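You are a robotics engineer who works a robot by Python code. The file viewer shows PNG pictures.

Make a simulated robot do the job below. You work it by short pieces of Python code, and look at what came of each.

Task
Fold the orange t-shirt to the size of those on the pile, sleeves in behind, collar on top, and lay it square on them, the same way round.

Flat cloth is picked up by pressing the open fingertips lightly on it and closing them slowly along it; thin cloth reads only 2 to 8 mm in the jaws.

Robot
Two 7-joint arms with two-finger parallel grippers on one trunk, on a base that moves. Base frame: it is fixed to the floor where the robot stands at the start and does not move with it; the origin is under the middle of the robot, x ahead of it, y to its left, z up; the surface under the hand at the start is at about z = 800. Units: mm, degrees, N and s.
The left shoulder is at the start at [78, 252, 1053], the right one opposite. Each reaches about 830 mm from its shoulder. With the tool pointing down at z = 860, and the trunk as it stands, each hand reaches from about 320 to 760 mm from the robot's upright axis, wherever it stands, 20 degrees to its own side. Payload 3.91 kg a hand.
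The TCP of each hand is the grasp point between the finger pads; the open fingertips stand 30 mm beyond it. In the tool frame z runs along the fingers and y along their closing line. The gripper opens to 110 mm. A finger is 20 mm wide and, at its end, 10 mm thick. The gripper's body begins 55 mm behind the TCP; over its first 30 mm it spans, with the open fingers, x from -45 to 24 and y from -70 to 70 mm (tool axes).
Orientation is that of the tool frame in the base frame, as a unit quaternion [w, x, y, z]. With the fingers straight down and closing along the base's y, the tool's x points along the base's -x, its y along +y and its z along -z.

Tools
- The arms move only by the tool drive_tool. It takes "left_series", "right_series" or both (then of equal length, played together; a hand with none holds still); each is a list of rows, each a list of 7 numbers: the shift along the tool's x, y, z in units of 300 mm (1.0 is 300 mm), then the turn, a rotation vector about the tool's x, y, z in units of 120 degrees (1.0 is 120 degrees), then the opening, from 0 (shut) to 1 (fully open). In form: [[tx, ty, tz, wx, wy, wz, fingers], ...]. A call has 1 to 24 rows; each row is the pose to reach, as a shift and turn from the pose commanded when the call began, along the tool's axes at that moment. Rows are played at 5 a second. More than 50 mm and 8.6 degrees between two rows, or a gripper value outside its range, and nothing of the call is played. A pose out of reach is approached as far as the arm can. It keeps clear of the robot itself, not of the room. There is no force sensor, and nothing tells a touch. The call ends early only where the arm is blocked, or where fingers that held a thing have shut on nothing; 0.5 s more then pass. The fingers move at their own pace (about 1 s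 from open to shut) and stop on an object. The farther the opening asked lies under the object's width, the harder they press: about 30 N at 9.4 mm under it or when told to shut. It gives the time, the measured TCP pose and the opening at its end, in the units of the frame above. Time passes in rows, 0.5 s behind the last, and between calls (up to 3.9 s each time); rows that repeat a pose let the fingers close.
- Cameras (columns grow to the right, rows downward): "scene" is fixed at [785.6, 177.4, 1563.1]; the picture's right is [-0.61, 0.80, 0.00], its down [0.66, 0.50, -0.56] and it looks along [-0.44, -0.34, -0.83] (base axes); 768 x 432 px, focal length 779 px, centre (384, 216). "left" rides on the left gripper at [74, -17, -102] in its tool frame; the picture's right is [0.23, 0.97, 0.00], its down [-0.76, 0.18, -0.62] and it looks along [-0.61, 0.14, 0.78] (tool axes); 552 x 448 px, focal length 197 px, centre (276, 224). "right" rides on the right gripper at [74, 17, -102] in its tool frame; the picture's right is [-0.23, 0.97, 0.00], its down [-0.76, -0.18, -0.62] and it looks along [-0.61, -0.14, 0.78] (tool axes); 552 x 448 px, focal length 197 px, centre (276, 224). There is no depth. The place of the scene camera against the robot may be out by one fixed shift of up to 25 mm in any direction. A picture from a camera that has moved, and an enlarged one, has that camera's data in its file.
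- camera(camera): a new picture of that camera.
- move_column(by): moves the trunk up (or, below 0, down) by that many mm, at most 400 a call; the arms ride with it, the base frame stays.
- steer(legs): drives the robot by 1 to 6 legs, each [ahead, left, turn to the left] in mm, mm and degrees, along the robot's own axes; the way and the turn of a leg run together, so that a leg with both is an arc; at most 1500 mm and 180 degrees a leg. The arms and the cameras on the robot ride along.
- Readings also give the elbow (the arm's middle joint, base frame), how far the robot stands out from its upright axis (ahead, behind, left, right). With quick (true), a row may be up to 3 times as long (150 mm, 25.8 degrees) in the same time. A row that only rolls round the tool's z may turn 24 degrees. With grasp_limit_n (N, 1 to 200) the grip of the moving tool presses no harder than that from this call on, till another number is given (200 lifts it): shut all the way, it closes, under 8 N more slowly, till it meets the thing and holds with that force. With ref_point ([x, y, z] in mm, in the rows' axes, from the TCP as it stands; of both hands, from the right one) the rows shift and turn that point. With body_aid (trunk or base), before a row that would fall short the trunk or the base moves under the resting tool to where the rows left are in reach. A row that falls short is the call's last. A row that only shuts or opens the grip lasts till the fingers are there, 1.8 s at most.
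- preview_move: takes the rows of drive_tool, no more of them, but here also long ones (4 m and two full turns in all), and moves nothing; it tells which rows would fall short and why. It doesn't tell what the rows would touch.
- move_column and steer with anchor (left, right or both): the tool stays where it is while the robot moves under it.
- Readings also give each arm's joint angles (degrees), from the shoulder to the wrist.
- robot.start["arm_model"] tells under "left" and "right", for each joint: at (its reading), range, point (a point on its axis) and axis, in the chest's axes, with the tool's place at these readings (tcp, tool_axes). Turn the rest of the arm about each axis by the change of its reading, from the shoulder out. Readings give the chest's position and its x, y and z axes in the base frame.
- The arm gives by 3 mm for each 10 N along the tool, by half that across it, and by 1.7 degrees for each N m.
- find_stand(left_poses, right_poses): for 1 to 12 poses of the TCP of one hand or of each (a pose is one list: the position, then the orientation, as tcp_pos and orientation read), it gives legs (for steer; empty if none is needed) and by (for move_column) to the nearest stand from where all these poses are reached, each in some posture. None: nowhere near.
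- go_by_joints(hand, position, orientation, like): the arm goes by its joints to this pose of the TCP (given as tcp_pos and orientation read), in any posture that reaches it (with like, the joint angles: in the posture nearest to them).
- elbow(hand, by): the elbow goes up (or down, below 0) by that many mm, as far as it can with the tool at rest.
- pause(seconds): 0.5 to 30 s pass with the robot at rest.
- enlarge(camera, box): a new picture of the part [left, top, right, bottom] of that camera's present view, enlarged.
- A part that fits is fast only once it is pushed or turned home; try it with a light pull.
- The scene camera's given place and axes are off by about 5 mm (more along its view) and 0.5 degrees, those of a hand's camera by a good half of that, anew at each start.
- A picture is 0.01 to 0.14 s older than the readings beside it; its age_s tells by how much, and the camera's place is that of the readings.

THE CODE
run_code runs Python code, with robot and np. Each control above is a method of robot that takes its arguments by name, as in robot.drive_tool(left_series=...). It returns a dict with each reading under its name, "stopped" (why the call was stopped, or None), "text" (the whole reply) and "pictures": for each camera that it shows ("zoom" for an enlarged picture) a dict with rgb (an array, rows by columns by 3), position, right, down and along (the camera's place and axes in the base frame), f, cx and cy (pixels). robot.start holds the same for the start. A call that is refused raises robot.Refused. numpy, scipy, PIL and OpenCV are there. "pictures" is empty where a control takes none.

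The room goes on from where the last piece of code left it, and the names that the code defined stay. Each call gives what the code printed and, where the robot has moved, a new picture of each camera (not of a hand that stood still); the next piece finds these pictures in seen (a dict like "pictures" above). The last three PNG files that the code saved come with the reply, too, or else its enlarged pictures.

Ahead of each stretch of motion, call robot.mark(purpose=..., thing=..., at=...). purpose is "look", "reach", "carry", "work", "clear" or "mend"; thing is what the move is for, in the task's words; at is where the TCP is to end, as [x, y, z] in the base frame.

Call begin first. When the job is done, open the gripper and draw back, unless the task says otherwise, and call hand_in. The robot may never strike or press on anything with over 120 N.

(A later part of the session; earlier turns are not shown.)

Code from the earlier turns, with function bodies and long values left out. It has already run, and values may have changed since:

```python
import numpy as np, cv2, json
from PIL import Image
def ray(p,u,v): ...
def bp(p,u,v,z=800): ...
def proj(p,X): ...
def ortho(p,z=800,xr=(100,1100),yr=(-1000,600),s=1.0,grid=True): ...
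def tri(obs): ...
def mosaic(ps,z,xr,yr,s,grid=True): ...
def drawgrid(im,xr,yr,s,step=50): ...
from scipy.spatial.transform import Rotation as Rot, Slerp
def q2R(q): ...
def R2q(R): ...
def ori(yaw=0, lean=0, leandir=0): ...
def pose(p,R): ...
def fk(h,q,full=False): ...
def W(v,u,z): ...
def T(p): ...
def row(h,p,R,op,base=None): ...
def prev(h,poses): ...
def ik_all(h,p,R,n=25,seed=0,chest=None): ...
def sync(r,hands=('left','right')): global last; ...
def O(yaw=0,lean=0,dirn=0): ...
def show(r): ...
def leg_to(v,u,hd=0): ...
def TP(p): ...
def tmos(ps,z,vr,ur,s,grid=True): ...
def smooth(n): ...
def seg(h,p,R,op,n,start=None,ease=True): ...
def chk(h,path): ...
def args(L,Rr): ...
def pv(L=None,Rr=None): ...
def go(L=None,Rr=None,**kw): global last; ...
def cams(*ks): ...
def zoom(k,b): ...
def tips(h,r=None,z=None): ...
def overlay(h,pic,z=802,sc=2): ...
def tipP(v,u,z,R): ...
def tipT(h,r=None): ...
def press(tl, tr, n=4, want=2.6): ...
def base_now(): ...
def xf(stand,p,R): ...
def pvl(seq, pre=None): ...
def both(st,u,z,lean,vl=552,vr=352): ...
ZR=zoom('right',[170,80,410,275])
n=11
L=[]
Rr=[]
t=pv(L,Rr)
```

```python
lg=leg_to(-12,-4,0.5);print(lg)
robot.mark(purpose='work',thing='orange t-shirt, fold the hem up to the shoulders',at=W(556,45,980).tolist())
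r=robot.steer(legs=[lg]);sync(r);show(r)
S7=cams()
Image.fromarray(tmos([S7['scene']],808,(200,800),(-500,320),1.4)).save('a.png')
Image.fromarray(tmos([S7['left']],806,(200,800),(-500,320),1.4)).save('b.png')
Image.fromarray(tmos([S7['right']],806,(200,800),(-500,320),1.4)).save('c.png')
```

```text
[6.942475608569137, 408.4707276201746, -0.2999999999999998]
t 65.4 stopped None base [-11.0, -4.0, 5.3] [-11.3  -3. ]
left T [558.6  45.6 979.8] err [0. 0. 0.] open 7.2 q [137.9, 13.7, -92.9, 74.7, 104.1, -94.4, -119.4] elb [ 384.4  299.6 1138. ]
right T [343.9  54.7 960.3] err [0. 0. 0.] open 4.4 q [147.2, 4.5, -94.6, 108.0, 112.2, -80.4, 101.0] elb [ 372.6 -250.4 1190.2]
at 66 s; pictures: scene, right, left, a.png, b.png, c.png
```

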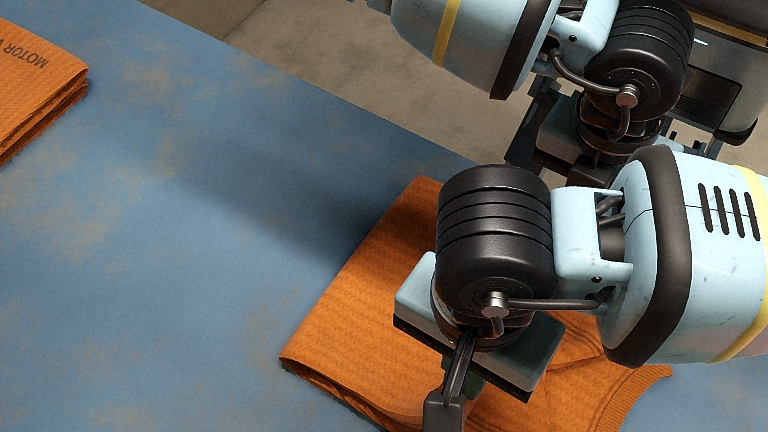

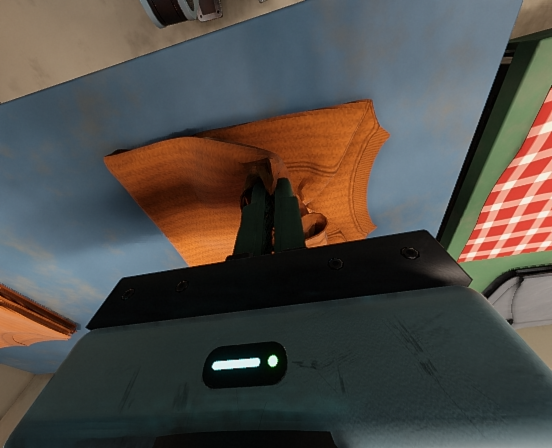

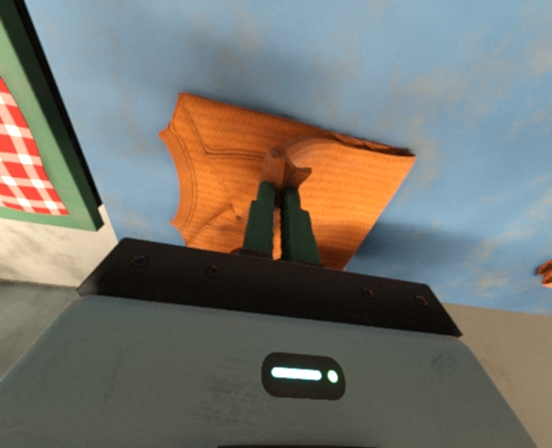

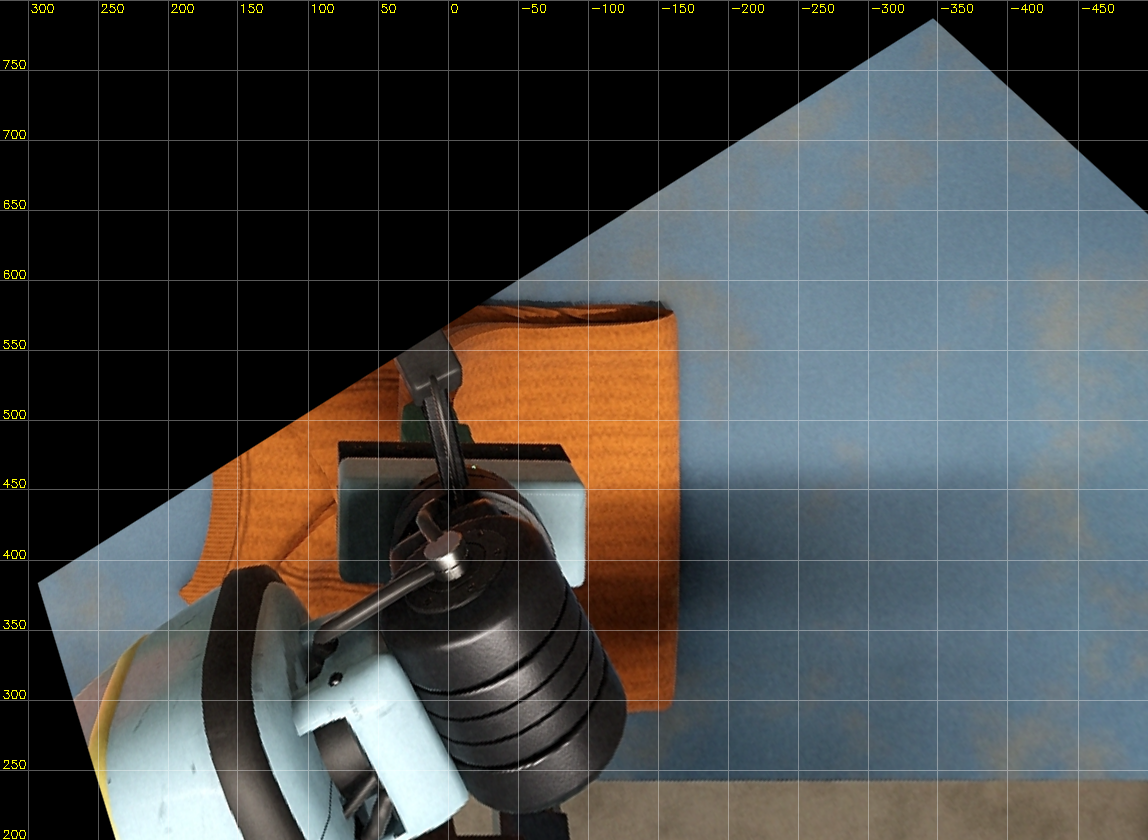

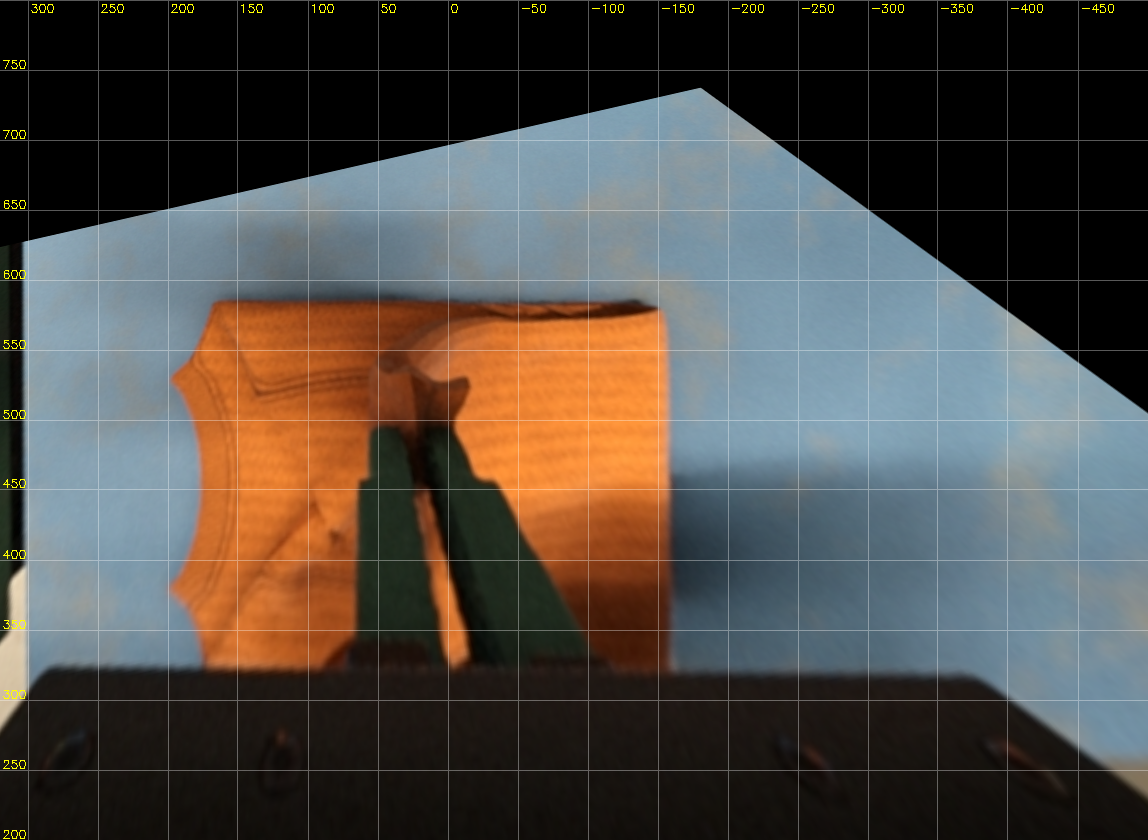

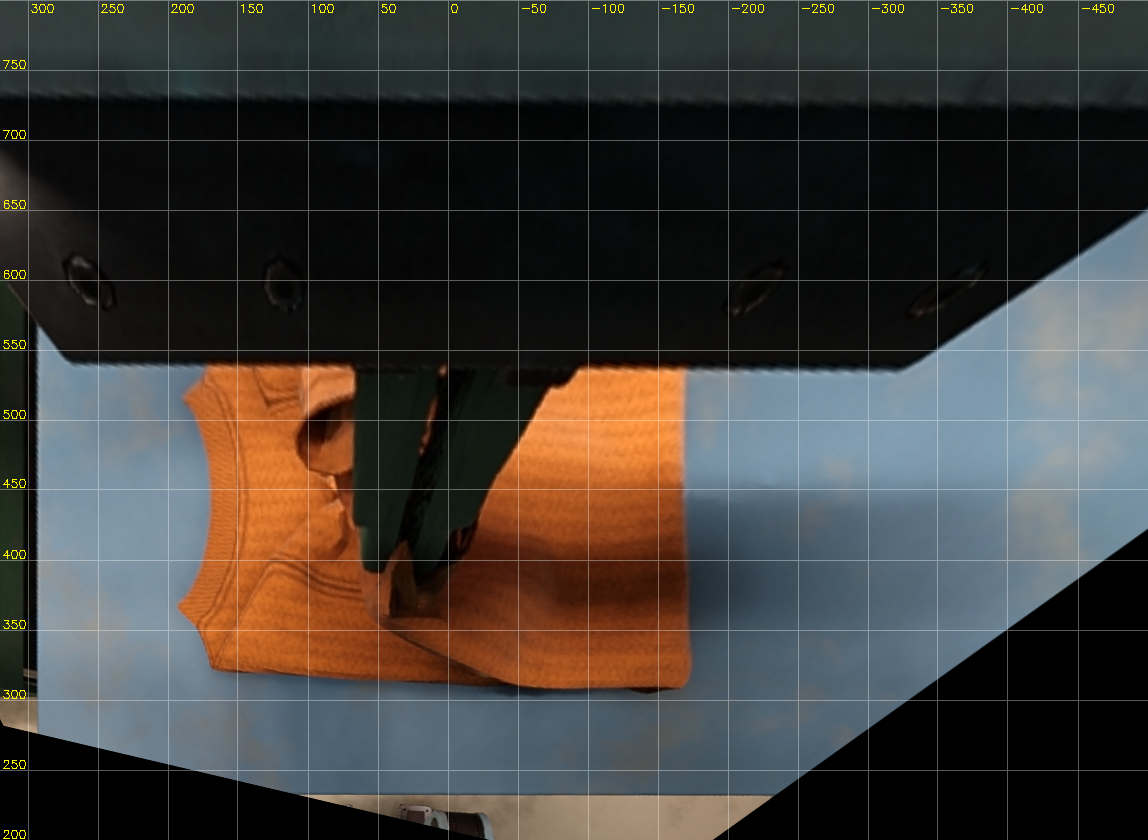

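```python
pl=tipT('left');pr=tipT('right');print(pl,pr)
n=11;L=[];Rr=[]
for s in smooth(n):
    c=1-(1-s)**1.5
    Rl=O(-180,0,90);R_=O(0,7*c,90)
    L.append((tipP(pl[0]+(557-pl[0])*s,pl[1]+(106-pl[1])*c,pl[2]+(824-pl[2])*s,Rl),Rl,0))
    Rr.append((tipP(pr[0]+(338-pr[0])*s,pr[1]+(90-pr[1])*c,pr[2]+(828-pr[2])*s,R_),R_,0))
t=pv(L,Rr)
if 'every row' in t:
    robot.mark(purpose='work',thing='orange t-shirt, fold the hem up to the shoulders',at=L[-1][0].tolist())
    r=go(L,Rr)
    S8=cams()
    Image.fromarray(tmos([S8['scene']],808,(200,700),(-300,320),1.6)).save('a.png')
```

```text
[558.6  45.5 949.8] [344.1  54.8 930.3]
steps (np.float64(19.2), np.float64(0.5)) (np.float64(14.7), np.float64(1.1)) n 11
every row is in reach
t 68.4 stopped None base [-11.0, -3.8, 5.3] [-11.3  -2.8]
left T [555.9 106.5 854.1] err [-1.1  0.5  0.1] open 7.1 q [127.2, 24.0, -98.2, 85.4, 94.8, -84.0, -119.4] elb [ 380.7  358.1 1074. ]
right T [338.7  87.1 858.1] err [0.7 0.8 0.3] open 4.4 q [137.4, 0.5, -103.2, 109.5, 97.8, -66.6, 106.5] elb [ 390.5 -228.  1131.1]
at 68 s; pictures: scene, right, left, a.png
```

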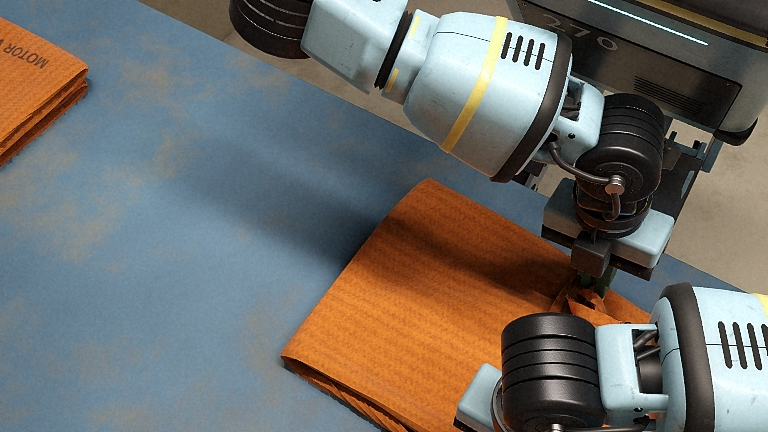

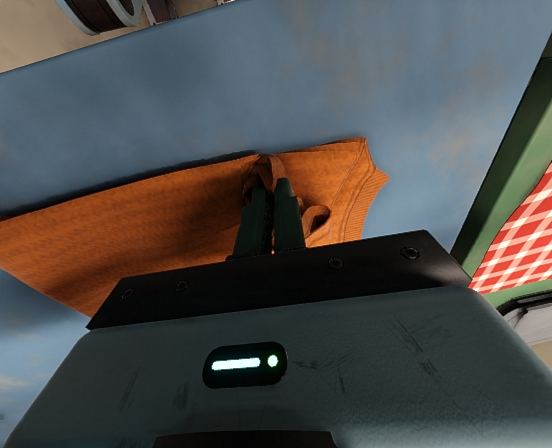

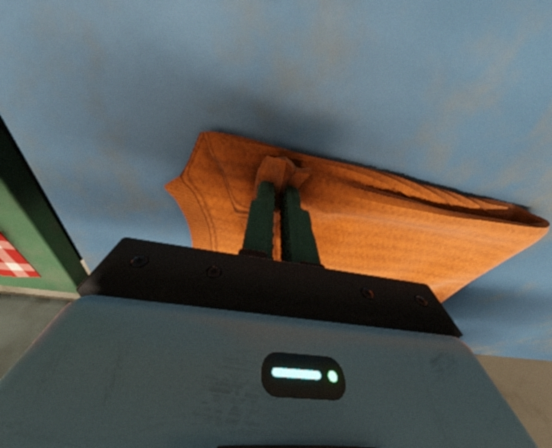

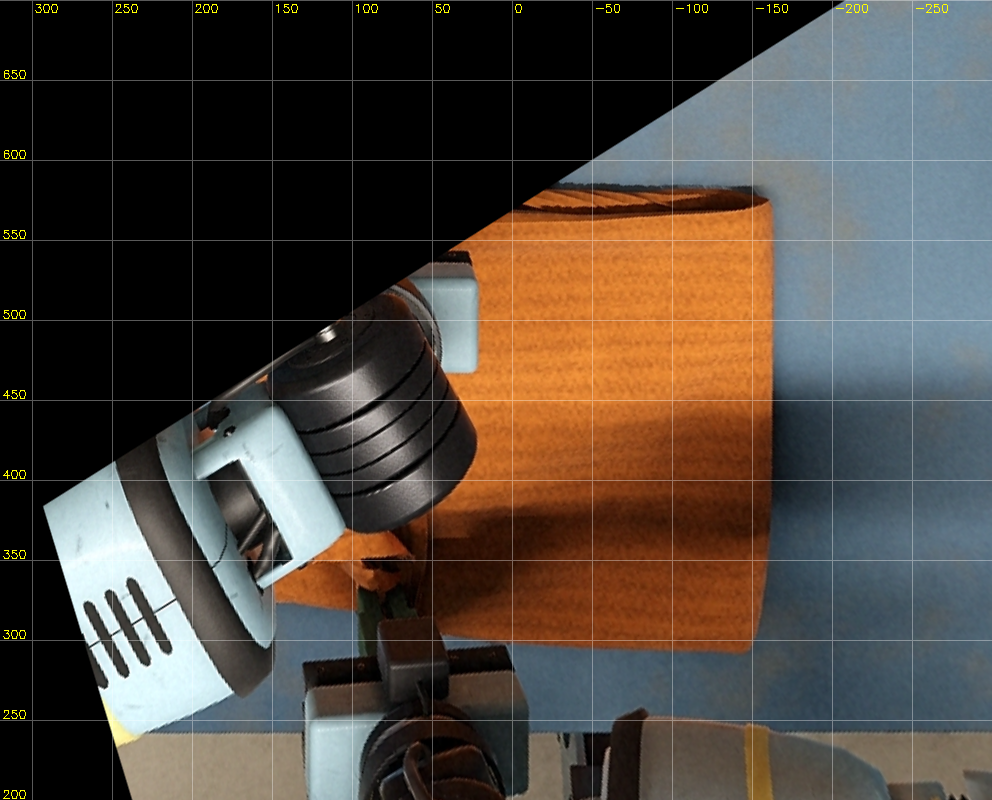

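```python
def rel(st,p):
    return Rot.from_euler('z',-st[2],degrees=True).apply(np.array(p,float)-[st[0],st[1],0])
UC=-737.5
def laypts(l0,l1):
    out=[]
    for s in np.linspace(0,1,6):
        v=735-320*s;z=1175-322*s;l=np.radians(l0+(l1-l0)*s)
        out.append([np.array([v-220*np.sin(l),UC+sg*106,z+220*np.cos(l)]) for sg in (1,-1)])
    return out
res=[]
for l0,l1 in ((65,50),(65,45),(55,45)):
  P=laypts(l0,l1)
  for hd in range(0,-31,-5):
    for vb in range(-140,41,20):
        for ub in range(-640,-399,20):
            st=(vb,ub,hd);m=[];ew=[]
            for wl,wr in P:
                a=rel(st,wl);b=rel(st,wr);sl=np.array([78,252,1053.]);sr=np.array([78,-252,1053.])
                dl=np.linalg.norm(a-sl);dr=np.linalg.norm(b-sr)
                m+=[625-dl,625-dr,dl-265,dr-265,a[1]+75,a[0]-290]
                if dr<640:
                    d=(b-sr)/dr;k=(334.2**2-308.7**2+dr**2)/(2*dr);rad=np.sqrt(334.2**2-k*k)
                    uax=Rot.from_euler('z',-hd,degrees=True).apply([0,1,0])
                    ew.append(ub+(sr+d*k)@uax-rad*np.sqrt(1-(d@uax)**2))
            if ew: res.append((min(min(m),min(ew)+1075),min(m),min(ew),st,l0,l1))
res.sort(key=lambda x:-x[0])
for x in res[:12]: print(np.round(x[:3]),x[3:])
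```

```text
[    8.     9. -1067.] ((-20, -480, -20), 65, 45)
[    6.     6. -1068.] ((-40, -480, -15), 65, 45)
[    6.     6. -1065.] ((0, -480, -25), 65, 45)
[    6.     9. -1069.] ((-20, -480, -20), 65, 50)
[    5.     5. -1051.] ((-20, -460, -20), 65, 45)
[    5.     5. -1053.] ((-20, -460, -20), 65, 50)
[    4.     6. -1071.] ((0, -480, -20), 65, 45)
[    3.     3. -1070.] ((-40, -480, -15), 65, 50)
[    3.     3. -1034.] ((20, -440, -25), 65, 45)
[    3.     3. -1054.] ((0, -460, -20), 65, 45)
[    2.     2. -1050.] ((0, -460, -25), 65, 50)
[    2.     2. -1049.] ((0, -460, -25), 65, 45)
at 68 s; pictures: none, as the robot has not moved
```

```python
Rl=O(-180,2,90);R_=O(0,9,90)
L=seg('left',tipP(557,113,821,Rl),Rl,26,3,ease=False)
Rr=seg('right',tipP(338,97,825,R_),R_,26,3,ease=False)
Rl2=O(-180,8,90);R2=O(0,23,90)
L+=seg('left',tipP(557,172,819,Rl2),Rl2,26,5,start=L[-1],ease=False)
Rr+=seg('right',tipP(340,156,822,R2),R2,26,5,start=Rr[-1],ease=False)
Rl3=O(-180,8,90);R3=O(0,23,90)
L+=seg('left',tipP(557,176,865,Rl3),Rl3,32,3,start=L[-1],ease=False)
Rr+=seg('right',tipP(340,158,865,R3),R3,32,3,start=Rr[-1],ease=False)
stF=(-11,-3,-20)
hl=xf(stF,W(548,-140,930),O(-180));hr=xf(stF,W(335,-140,930),O(0))
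L+=seg('left',*hl,42,8,start=L[-1]);Rr+=seg('right',*hr,42,8,start=Rr[-1])
t=pv(L,Rr)
pre=([L[10],L[-1]],[Rr[10],Rr[-1]])
def pair(st,v,u,z,rot,lean,half=106.5):
    # centre of the two fingertips; rot = turn of the bundle; fingers lean toward azimuth rot-90
    d=Rot.from_euler('z',rot,degrees=True).apply([half,0,0])
    Rl=O(-180+rot,lean,rot-90);R_=O(rot,lean,rot-90)
    return (st,(tipP(v+d[0],u+d[1],z,Rl),Rl),(tipP(v-d[0],u-d[1],z,R_),R_))
stP=(-20,-470,-20)
def hang_rel(stfrom,stto,v,u):
    p=rel(stfrom,[v,u,0]);q=Rot.from_euler('z',stto[2],degrees=True).apply(p);return q[0]+stto[0],q[1]+stto[1]
vh,uh=hang_rel(stP,stF,640,UC);print(vh,uh)
seq=[pair(stF,441.5,-140,802,0,0),pair(stF,445,-130,900,3,5),pair(stF,460,-130,1020,15,20),pair(stF,520,-170,1130,45,40),pair(stF,590,-230,1185,75,55),pair(stF,vh,uh,1190,90,62),
     pair(stP,735,UC,1175,90,65),pair(stP,650,UC,1090,90,61),pair(stP,570,UC,1010,90,57),pair(stP,490,UC,930,90,53),pair(stP,415,UC,853,90,48),pair(stP,375,UC,870,90,38)]
print(pvl(seq,pre))
```

```text
steps (np.float64(21.1), np.float64(4.0)) (np.float64(30.0), np.float64(5.6)) n 19
every row is in reach
648.9999999999999 -270.49999999999994
every row is in reach
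at 68 s; pictures: scene
```

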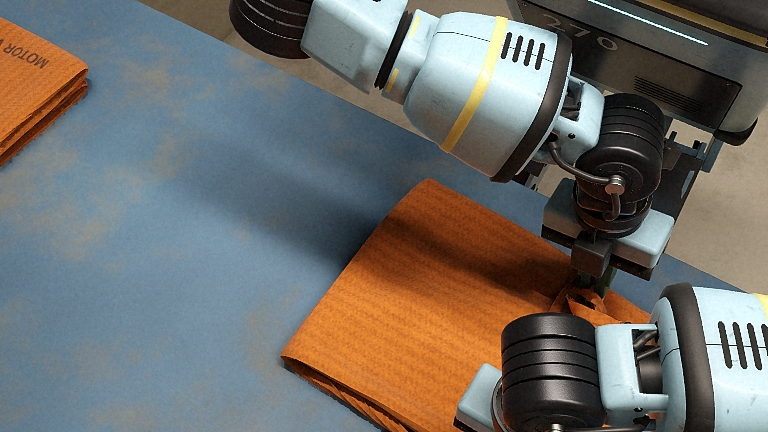

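```python
robot.mark(purpose='clear',thing='orange t-shirt, hem',at=L[-1][0].tolist())
r=go(L,Rr)
S9=cams()
Image.fromarray(tmos([S9['left']],810,(250,650),(-250,260),2)).save('a.png')
Image.fromarray(tmos([S9['right']],810,(250,650),(-250,260),2)).save('b.png')
```

```text
t 72.7 stopped None base [-11.0, -3.8, 5.3] [-11.3  -2.8]
left T [560.3  63.  929.9] err [-0.2  0.4 -0.1] open 42.2 q [134.2, 16.8, -95.9, 78.8, 101.4, -89.7, -98.5] elb [ 387.2  318.4 1116.1]
right T [361.1 -10.8 930.1] err [0.4 0.5 0.1] open 41.8 q [143.3, 15.8, -97.6, 116.6, 107.3, -79.7, 78.0] elb [ 375.9 -316.  1164.9]
at 73 s; pictures: scene, right, left, a.png, b.png
```

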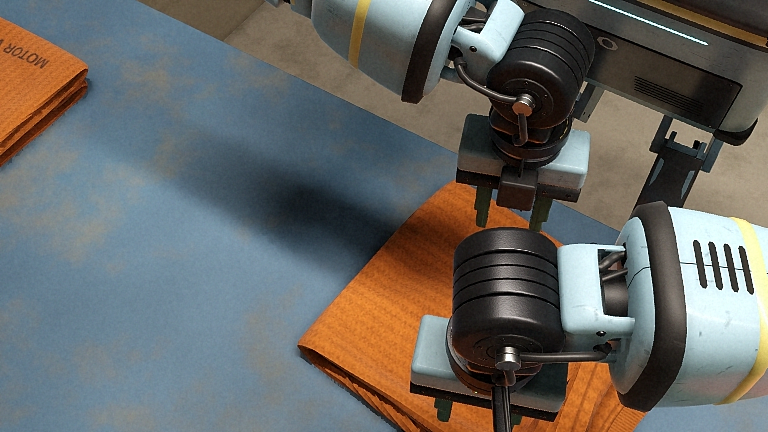

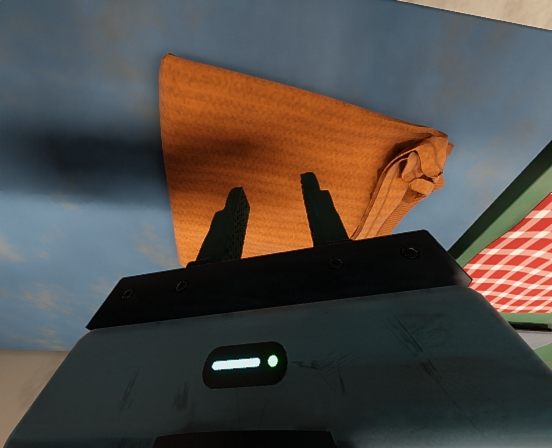

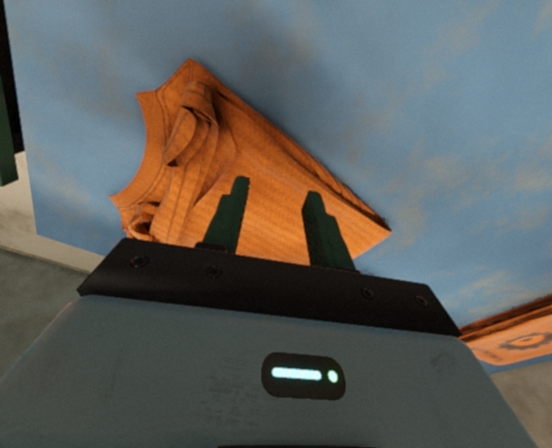

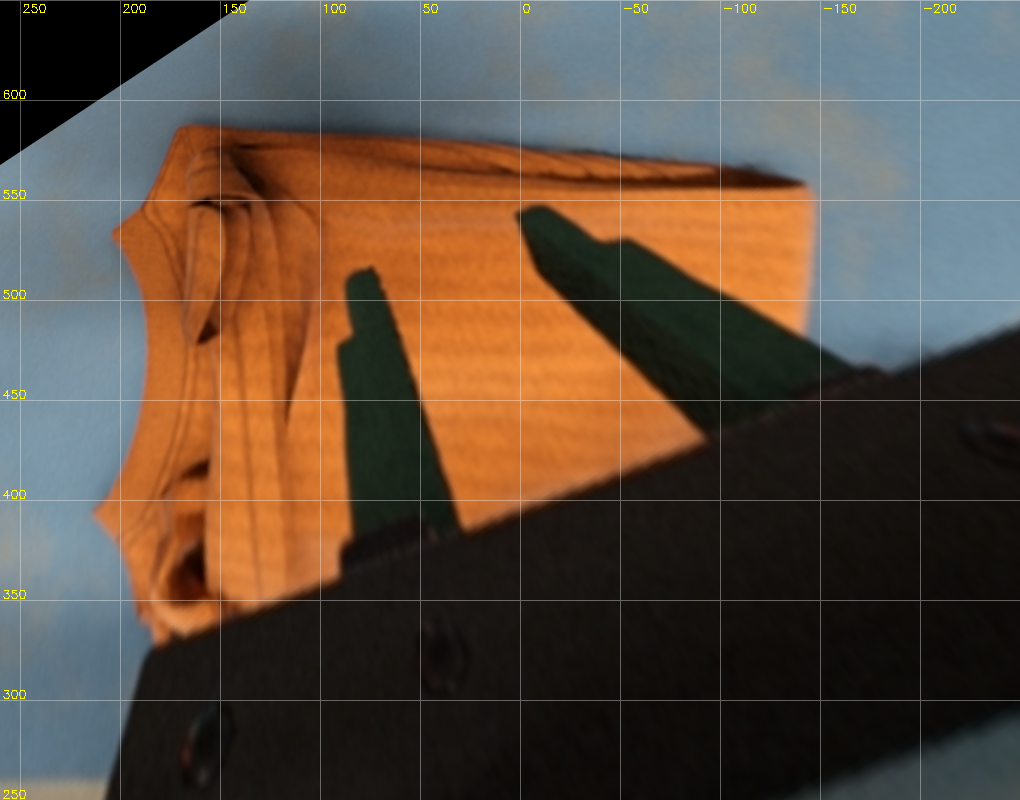

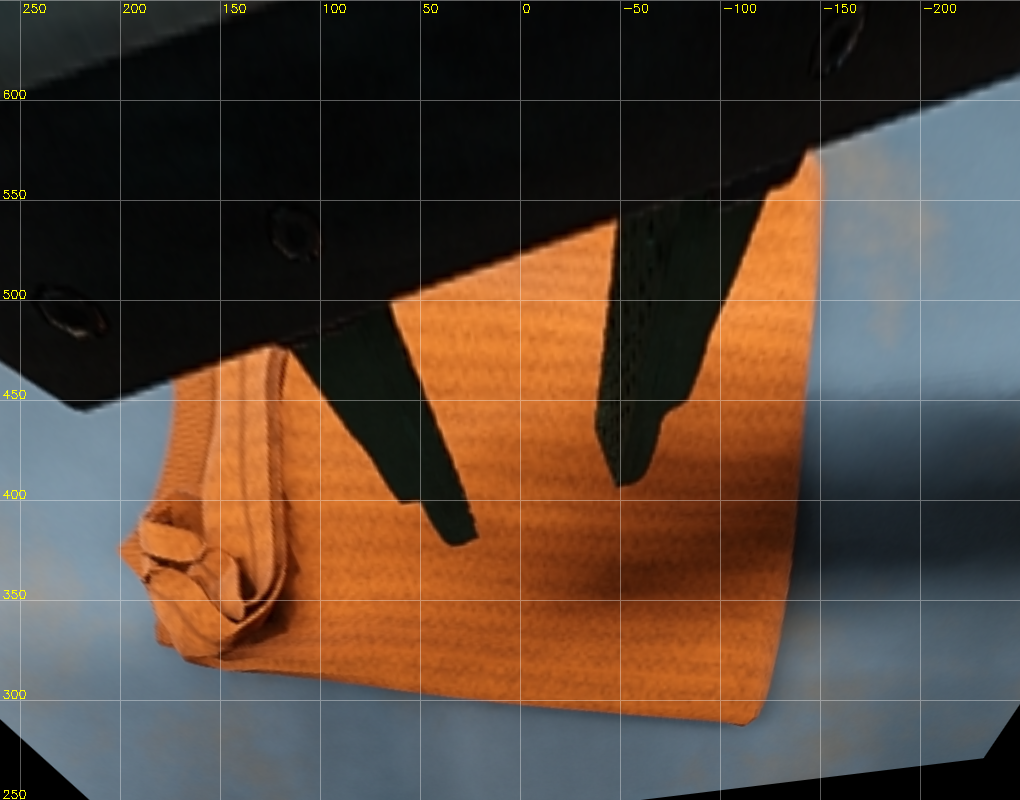

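```python
a=zoom('right',[330,100,480,250]);b=zoom('left',[90,40,270,250]);c=zoom('scene',[270,260,450,432])
for nm,z in zip('abc',(a,b,c)): Image.fromarray(cv2.resize(z['rgb'],None,fx=1.7,fy=1.7,interpolation=cv2.INTER_CUBIC)).save(nm+'.png')
```

```text
at 73 s; pictures: a.png, b.png, c.png
```

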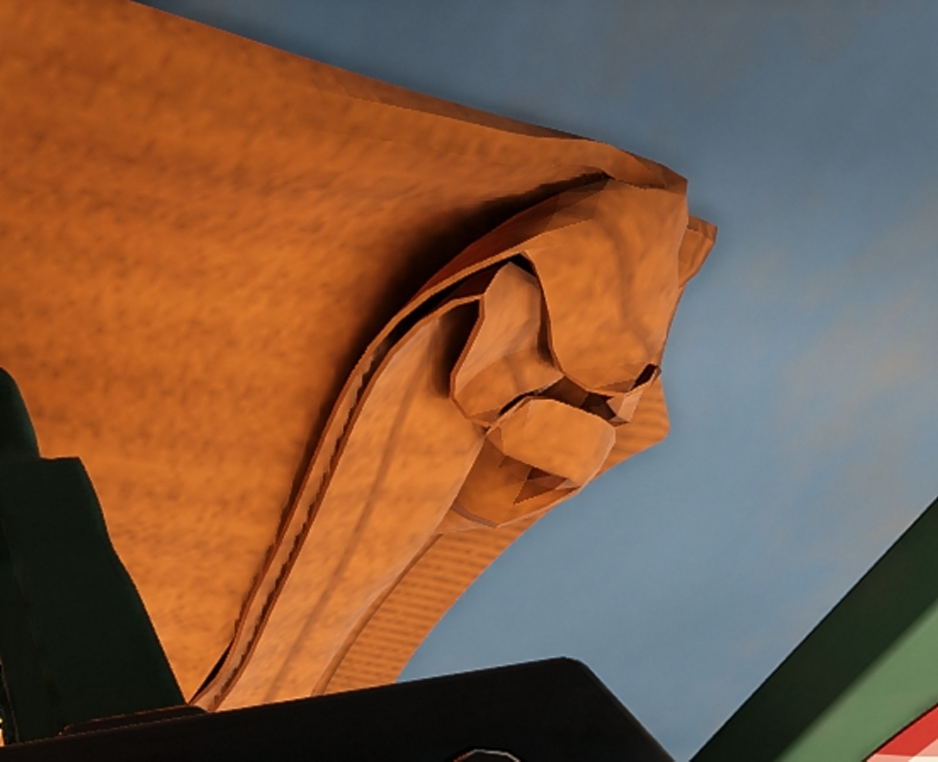

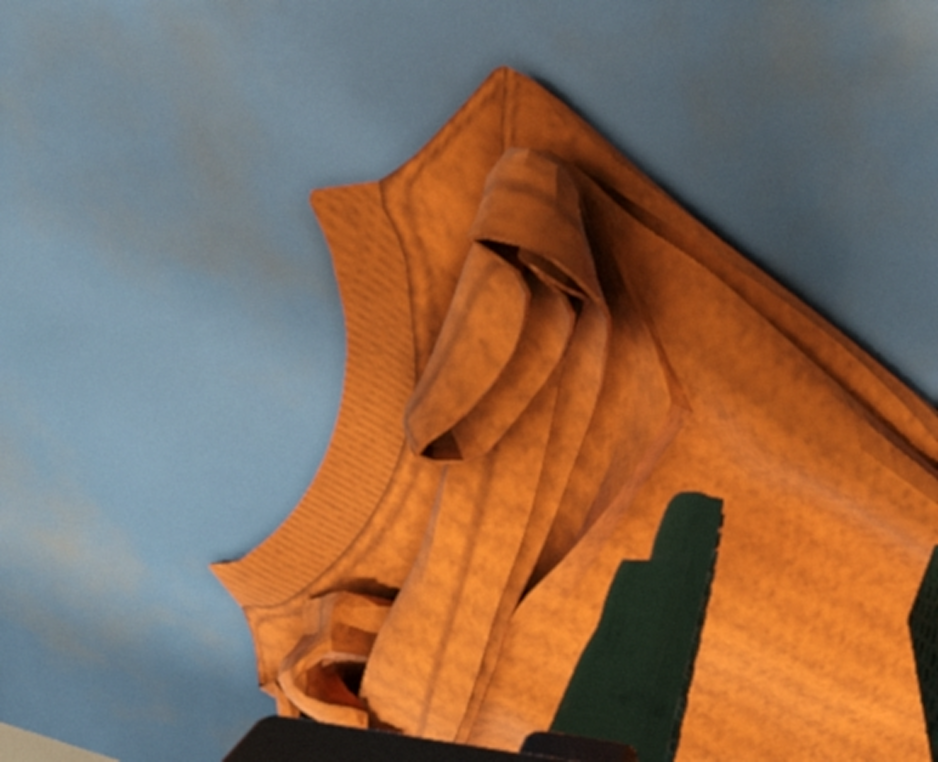

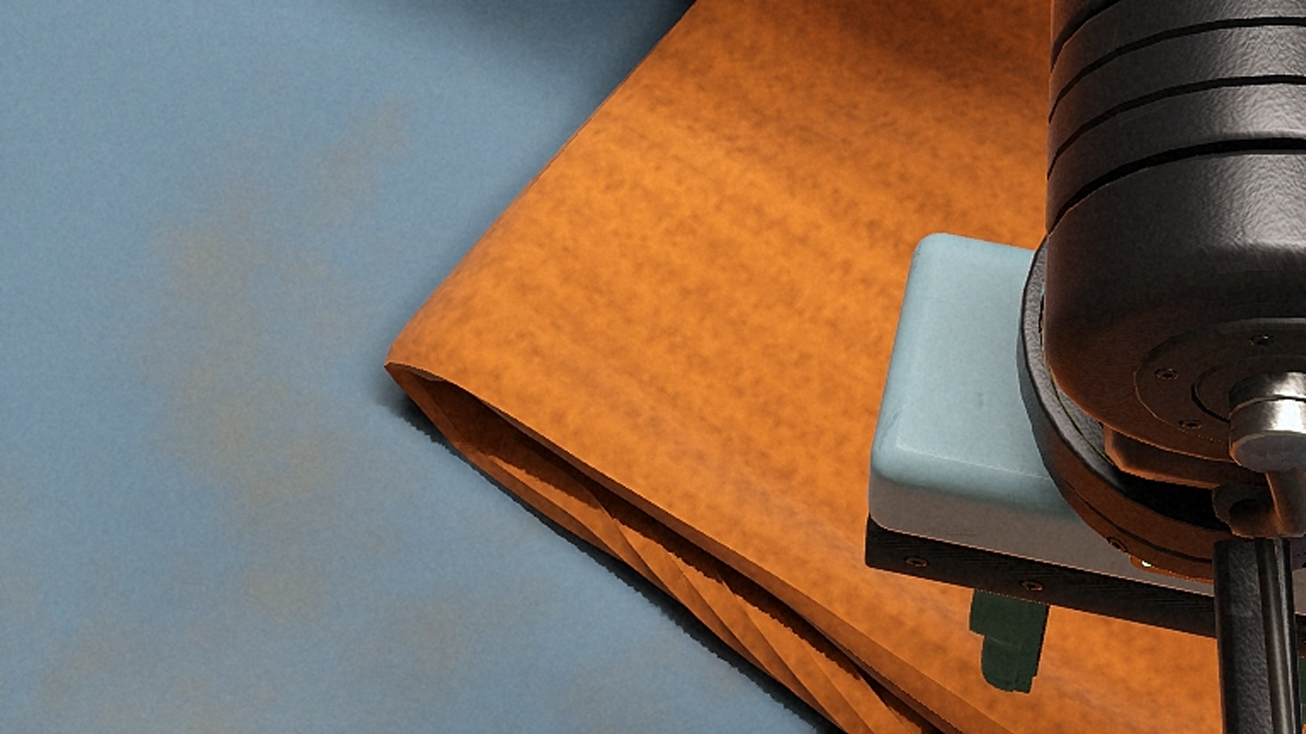

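```python
robot.mark(purpose='mend',thing='orange t-shirt, length of the fold',at=W(432,-42,836).tolist())
Rl=O(-184);R_=O(84.5)
L=seg('left',W(465,175,885),Rl,0,12);Rr=seg('right',W(432,-42,885),R_,110,12)
L+=seg('left',W(465,175,825),Rl,0,7,start=L[-1]);Rr+=seg('right',W(432,-42,836),R_,110,7,start=Rr[-1])
t=pv(L,Rr)
if 'every row' in t:
    r=go(L,Rr)
    S10=cams()
    Image.fromarray(tmos([S10['scene']],812,(250,650),(-250,260),2)).save('a.png')
    ZL2=zoom('left',[150,90,410,300])
    Image.fromarray(ZL2['rgb']).save('b.png')
```

```text
steps (np.float64(19.1), np.float64(3.0)) (np.float64(11.1), np.float64(8.0)) n 19
every row is in reach
t 76.9 stopped None base [-11.0, -3.8, 5.3] [-11.3  -2.8]
left T [464.5 175.  827.5] err [-0.5 -0.   2.5] open 0.0 q [127.2, 41.4, -102.1, 112.0, 89.5, -80.6, -113.8] elb [ 333.3  448.8 1069.1]
right T [431.7 -41.1 838.2] err [-0.3  0.9  2.2] open 108.8 q [129.2, 20.2, -101.8, 108.4, 92.7, -79.0, 3.0] elb [ 389.  -341.1 1084.9]
at 78 s; pictures: scene, right, left, a.png, b.png
```

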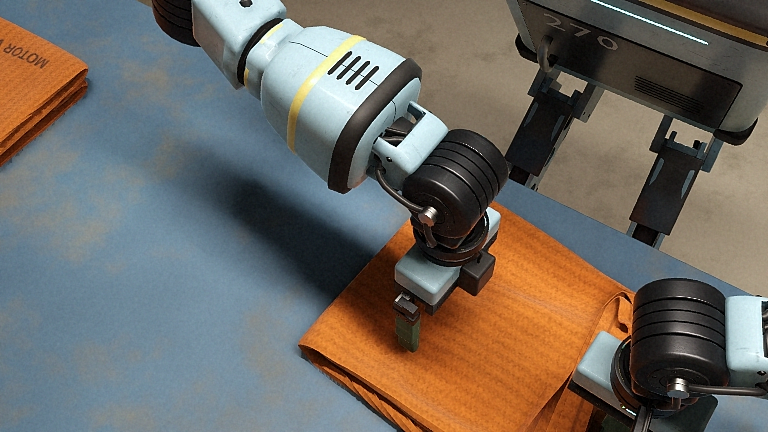

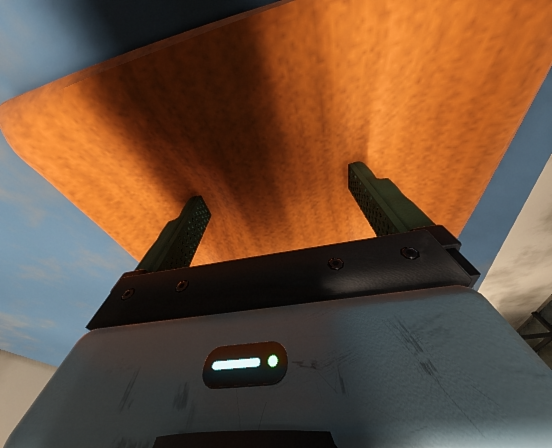

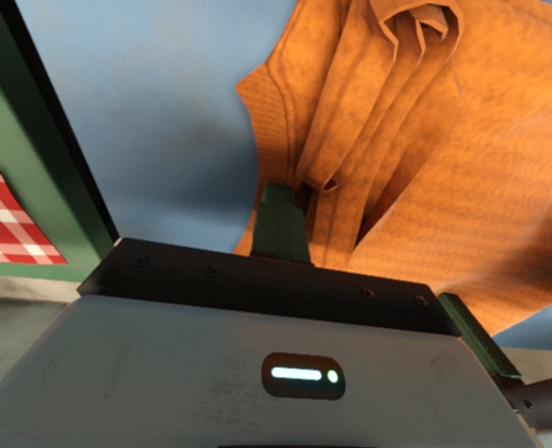

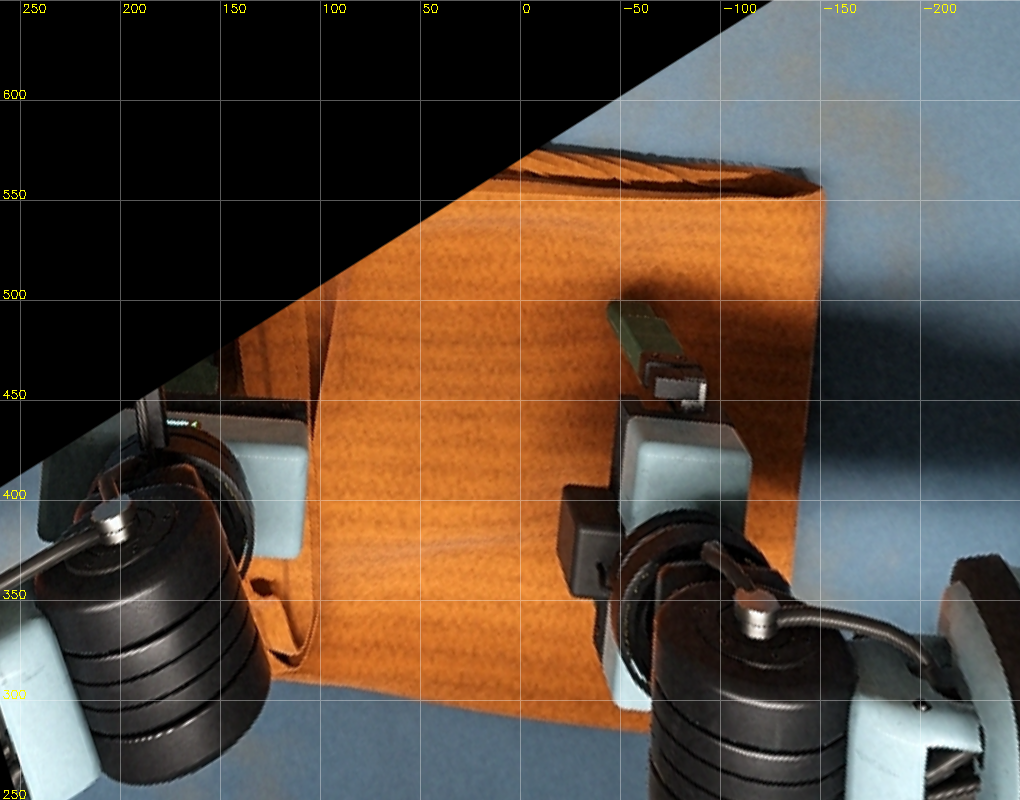

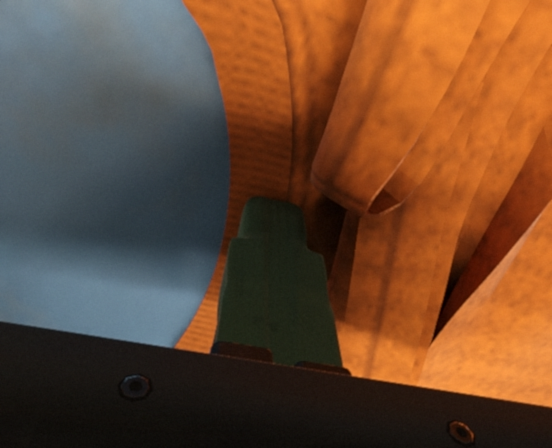

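```python
robot.mark(purpose='mend',thing='orange t-shirt, length of the fold',at=W(428.5,-78,836.5).tolist())
L=seg('left',W(465,175,823),Rl,0,2,ease=False);L+=[L[-1]]*7
Rr=seg('right',W(428.5,-78,836.5),R_,110,9)
r=go(L,Rr)
S11=cams()
Image.fromarray(tmos([S11['scene']],812,(250,650),(-250,260),2)).save('a.png')
Image.fromarray(tmos([S11['left']],804,(250,650),(-250,260),2)).save('b.png')
```

```text
t 80.4 stopped None base [-11.0, -3.8, 5.3] [-11.3  -2.8]
left T [464.5 174.9 827.3] err [-0.5 -0.1  4.3] open 0.0 q [127.3, 41.4, -102.0, 112.1, 89.6, -80.7, -113.8] elb [ 334.4  448.6 1068.1]
right T [427.8 -75.7 838.4] err [-0.7  2.3  1.9] open 109.0 q [130.5, 26.4, -103.1, 113.2, 92.5, -78.1, 1.4] elb [ 376.6 -375.4 1087.9]
at 81 s; pictures: scene, right, a.png, b.png
```

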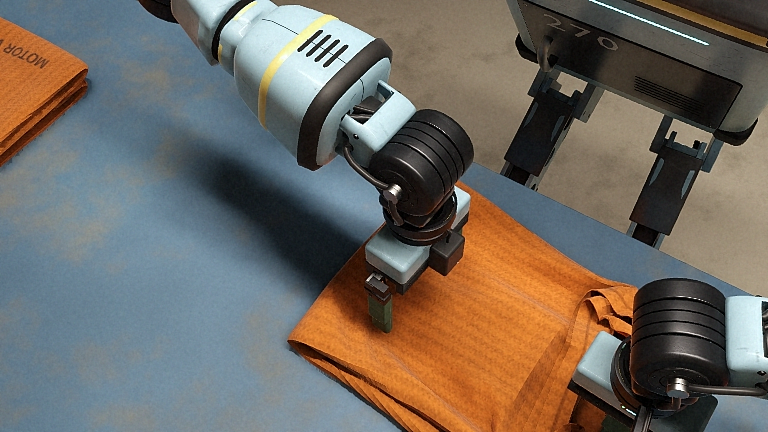

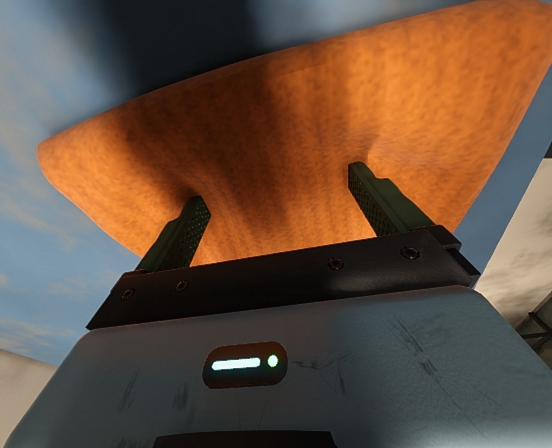

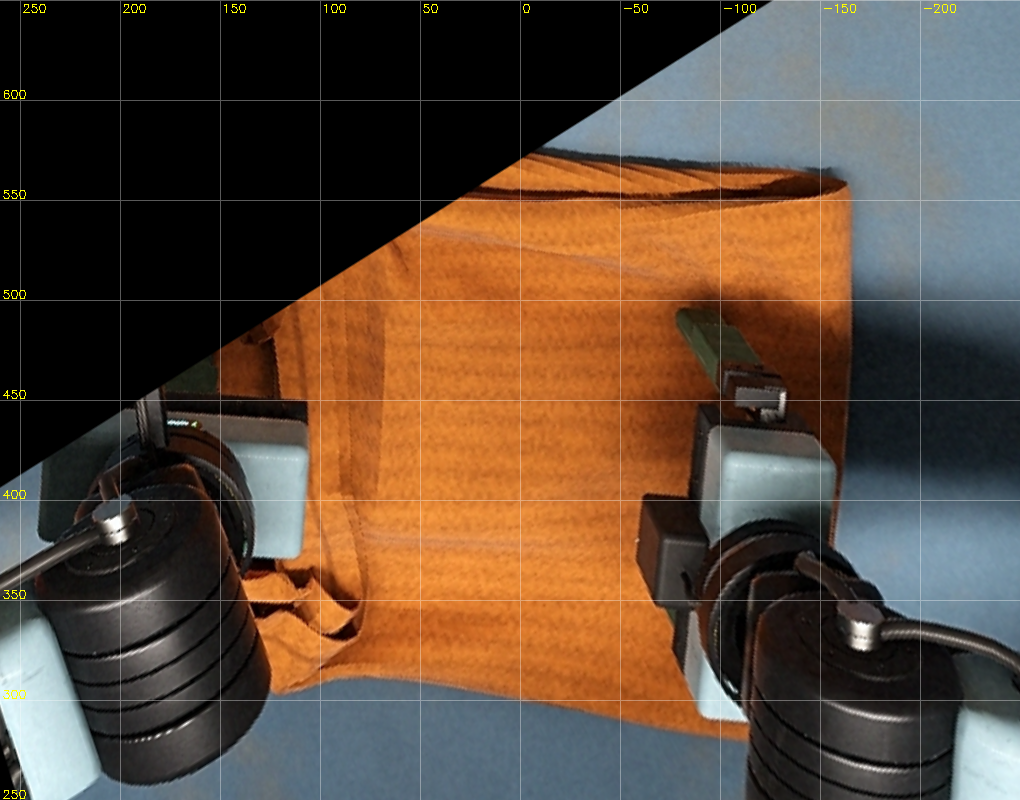

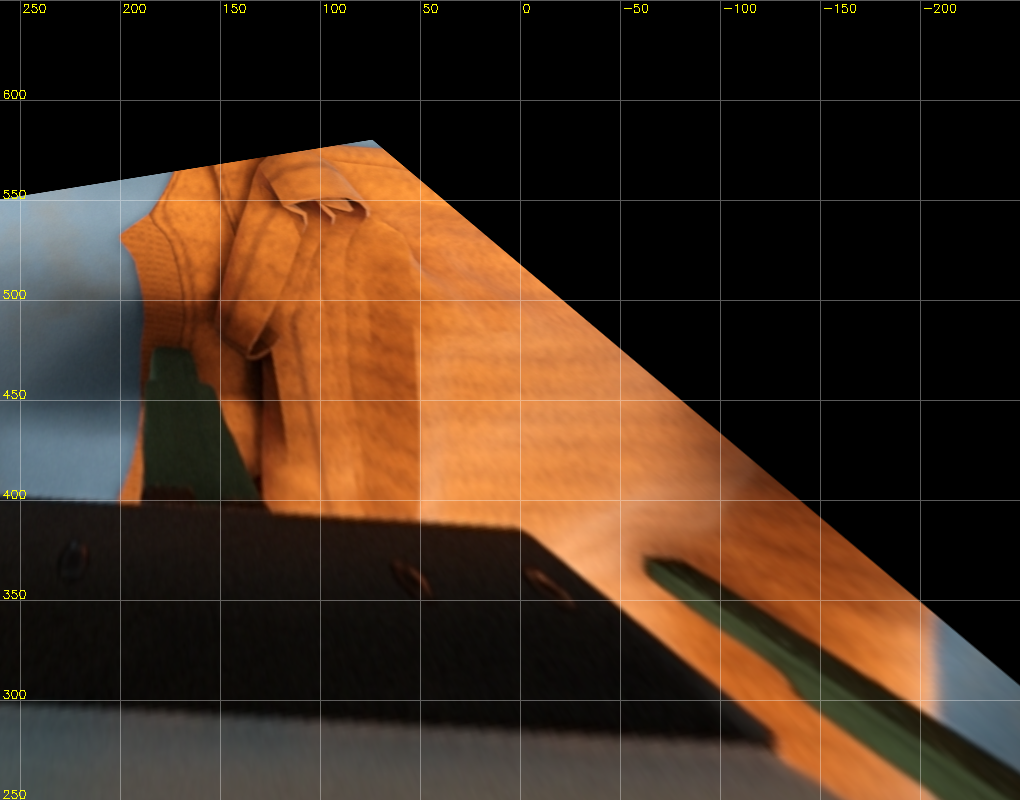

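```python
robot.mark(purpose='mend',thing='orange t-shirt, curled hem',at=W(492,45,843).tolist())
Rb=O(-95,14,-95)
L=seg('left',W(466,170,890),O(-178),0,3,ease=False)
L+=seg('left',tipP(488,42,868,Rb),Rb,110,11,start=L[-1],ease=False)
L+=seg('left',tipP(488,42,813,Rb),Rb,110,5,start=L[-1])
Rr=seg('right',W(428,-76,834.5),R_,110,2,ease=False);Rr+=[Rr[-1]]*17
t=pv(L,Rr)
if 'every row' in t:
    r=go(L,Rr)
    S12=cams()
    ZL2=zoom('left',[80,0,480,290])
    Image.fromarray(cv2.resize(ZL2['rgb'],None,fx=1.8,fy=1.8,interpolation=cv2.INTER_CUBIC)).save('b.png')
```

```text
steps (np.float64(22.4), np.float64(7.6)) (np.float64(1.4), np.float64(0.0)) n 19
every row is in reach
t 85.9 stopped None base [-11.0, -3.8, 5.3] [-11.3  -2.8]
left T [488.8  49.6 842.3] err [0.1 0.4 0.2] open 109.9 q [127.8, 27.3, -101.0, 100.8, 98.4, -67.6, -24.0] elb [ 374.2  376.8 1075. ]
right T [428.1 -75.2 837.5] err [0.1 0.8 3. ] open 109.0 q [130.4, 26.0, -103.2, 113.0, 92.5, -78.3, 1.6] elb [ 378.1 -373.6 1088. ]
at 86 s; pictures: scene, left, b.png
```

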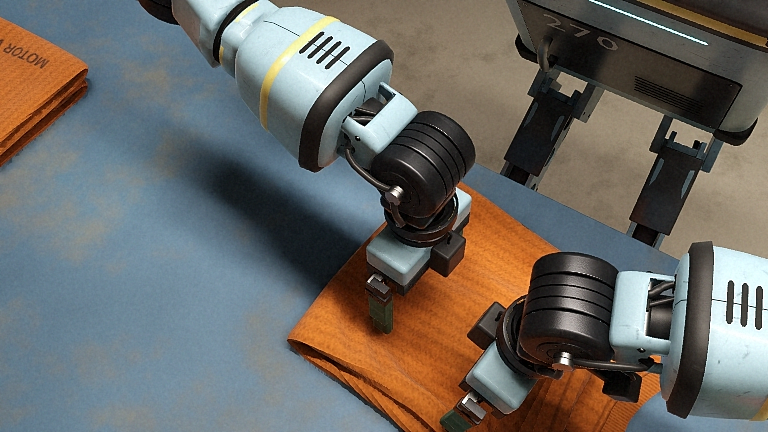

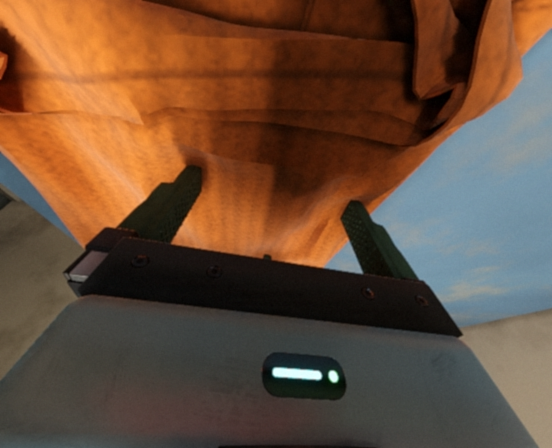

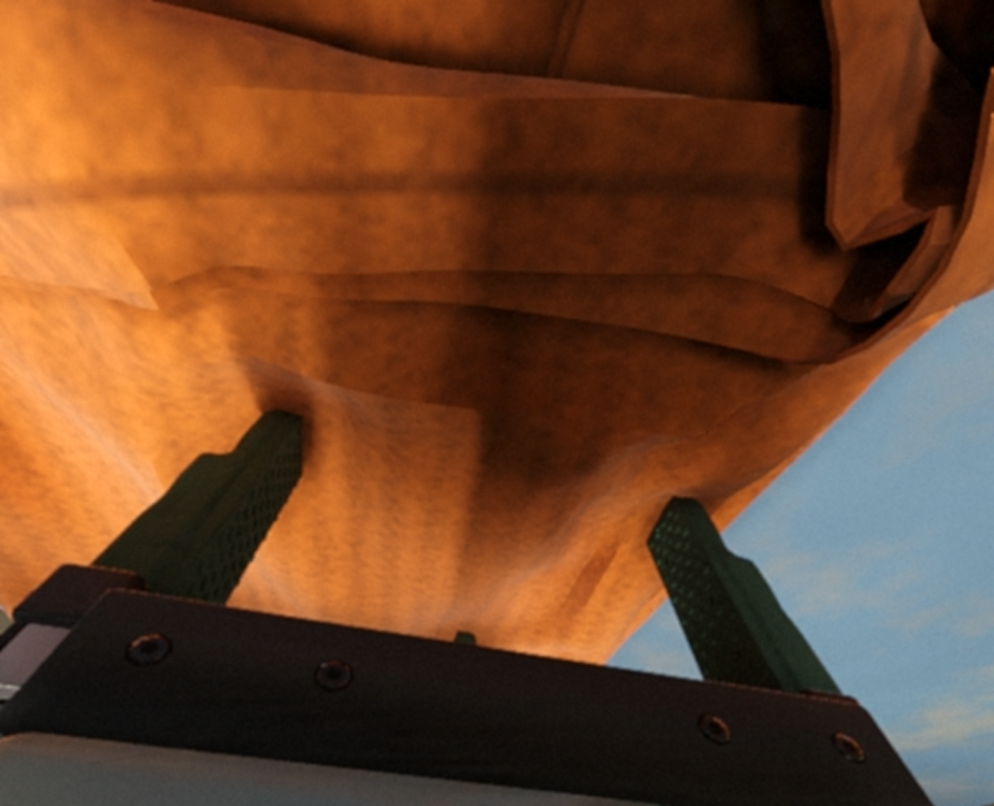

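```python
robot.mark(purpose='mend',thing='orange t-shirt, curled hem',at=W(496,205,880).tolist())
L=seg('left',tipP(496,195,806,Rb),Rb,110,13,ease=False)
Rc=O(-95,6,-95)
L+=seg('left',tipP(485,200,880,Rc),Rc,110,5,start=L[-1])
t=pv(L,None)
if 'every row' in t:
    r=go(L,None)
    S13=cams()
    Image.fromarray(tmos([S13['left']],810,(250,650),(-100,300),2.2)).save('a.png')
    ZL2=zoom('left',[60,40,460,290])
    Image.fromarray(cv2.resize(ZL2['rgb'],None,fx=1.8,fy=1.8,interpolation=cv2.INTER_CUBIC)).save('b.png')
```

```text
steps (np.float64(22.4), np.float64(2.4)) None n 18
every row is in reach
t 90.0 stopped None base [-11.0, -3.8, 5.3] [-11.3  -2.8]
left T [485.4 203.4 910. ] err [0.1 0.2 0.2] open 109.9 q [137.2, 47.0, -100.8, 107.9, 103.0, -82.1, -35.8] elb [ 307.3  472.8 1109.9]
right T [428.2 -75.1 837.5] err [0.2 0.9 3. ] open 109.0 q [130.4, 26.0, -103.2, 113.0, 92.4, -78.2, 1.6] elb [ 378.1 -373.6 1088. ]
at 90 s; pictures: scene, left, a.png, b.png
```

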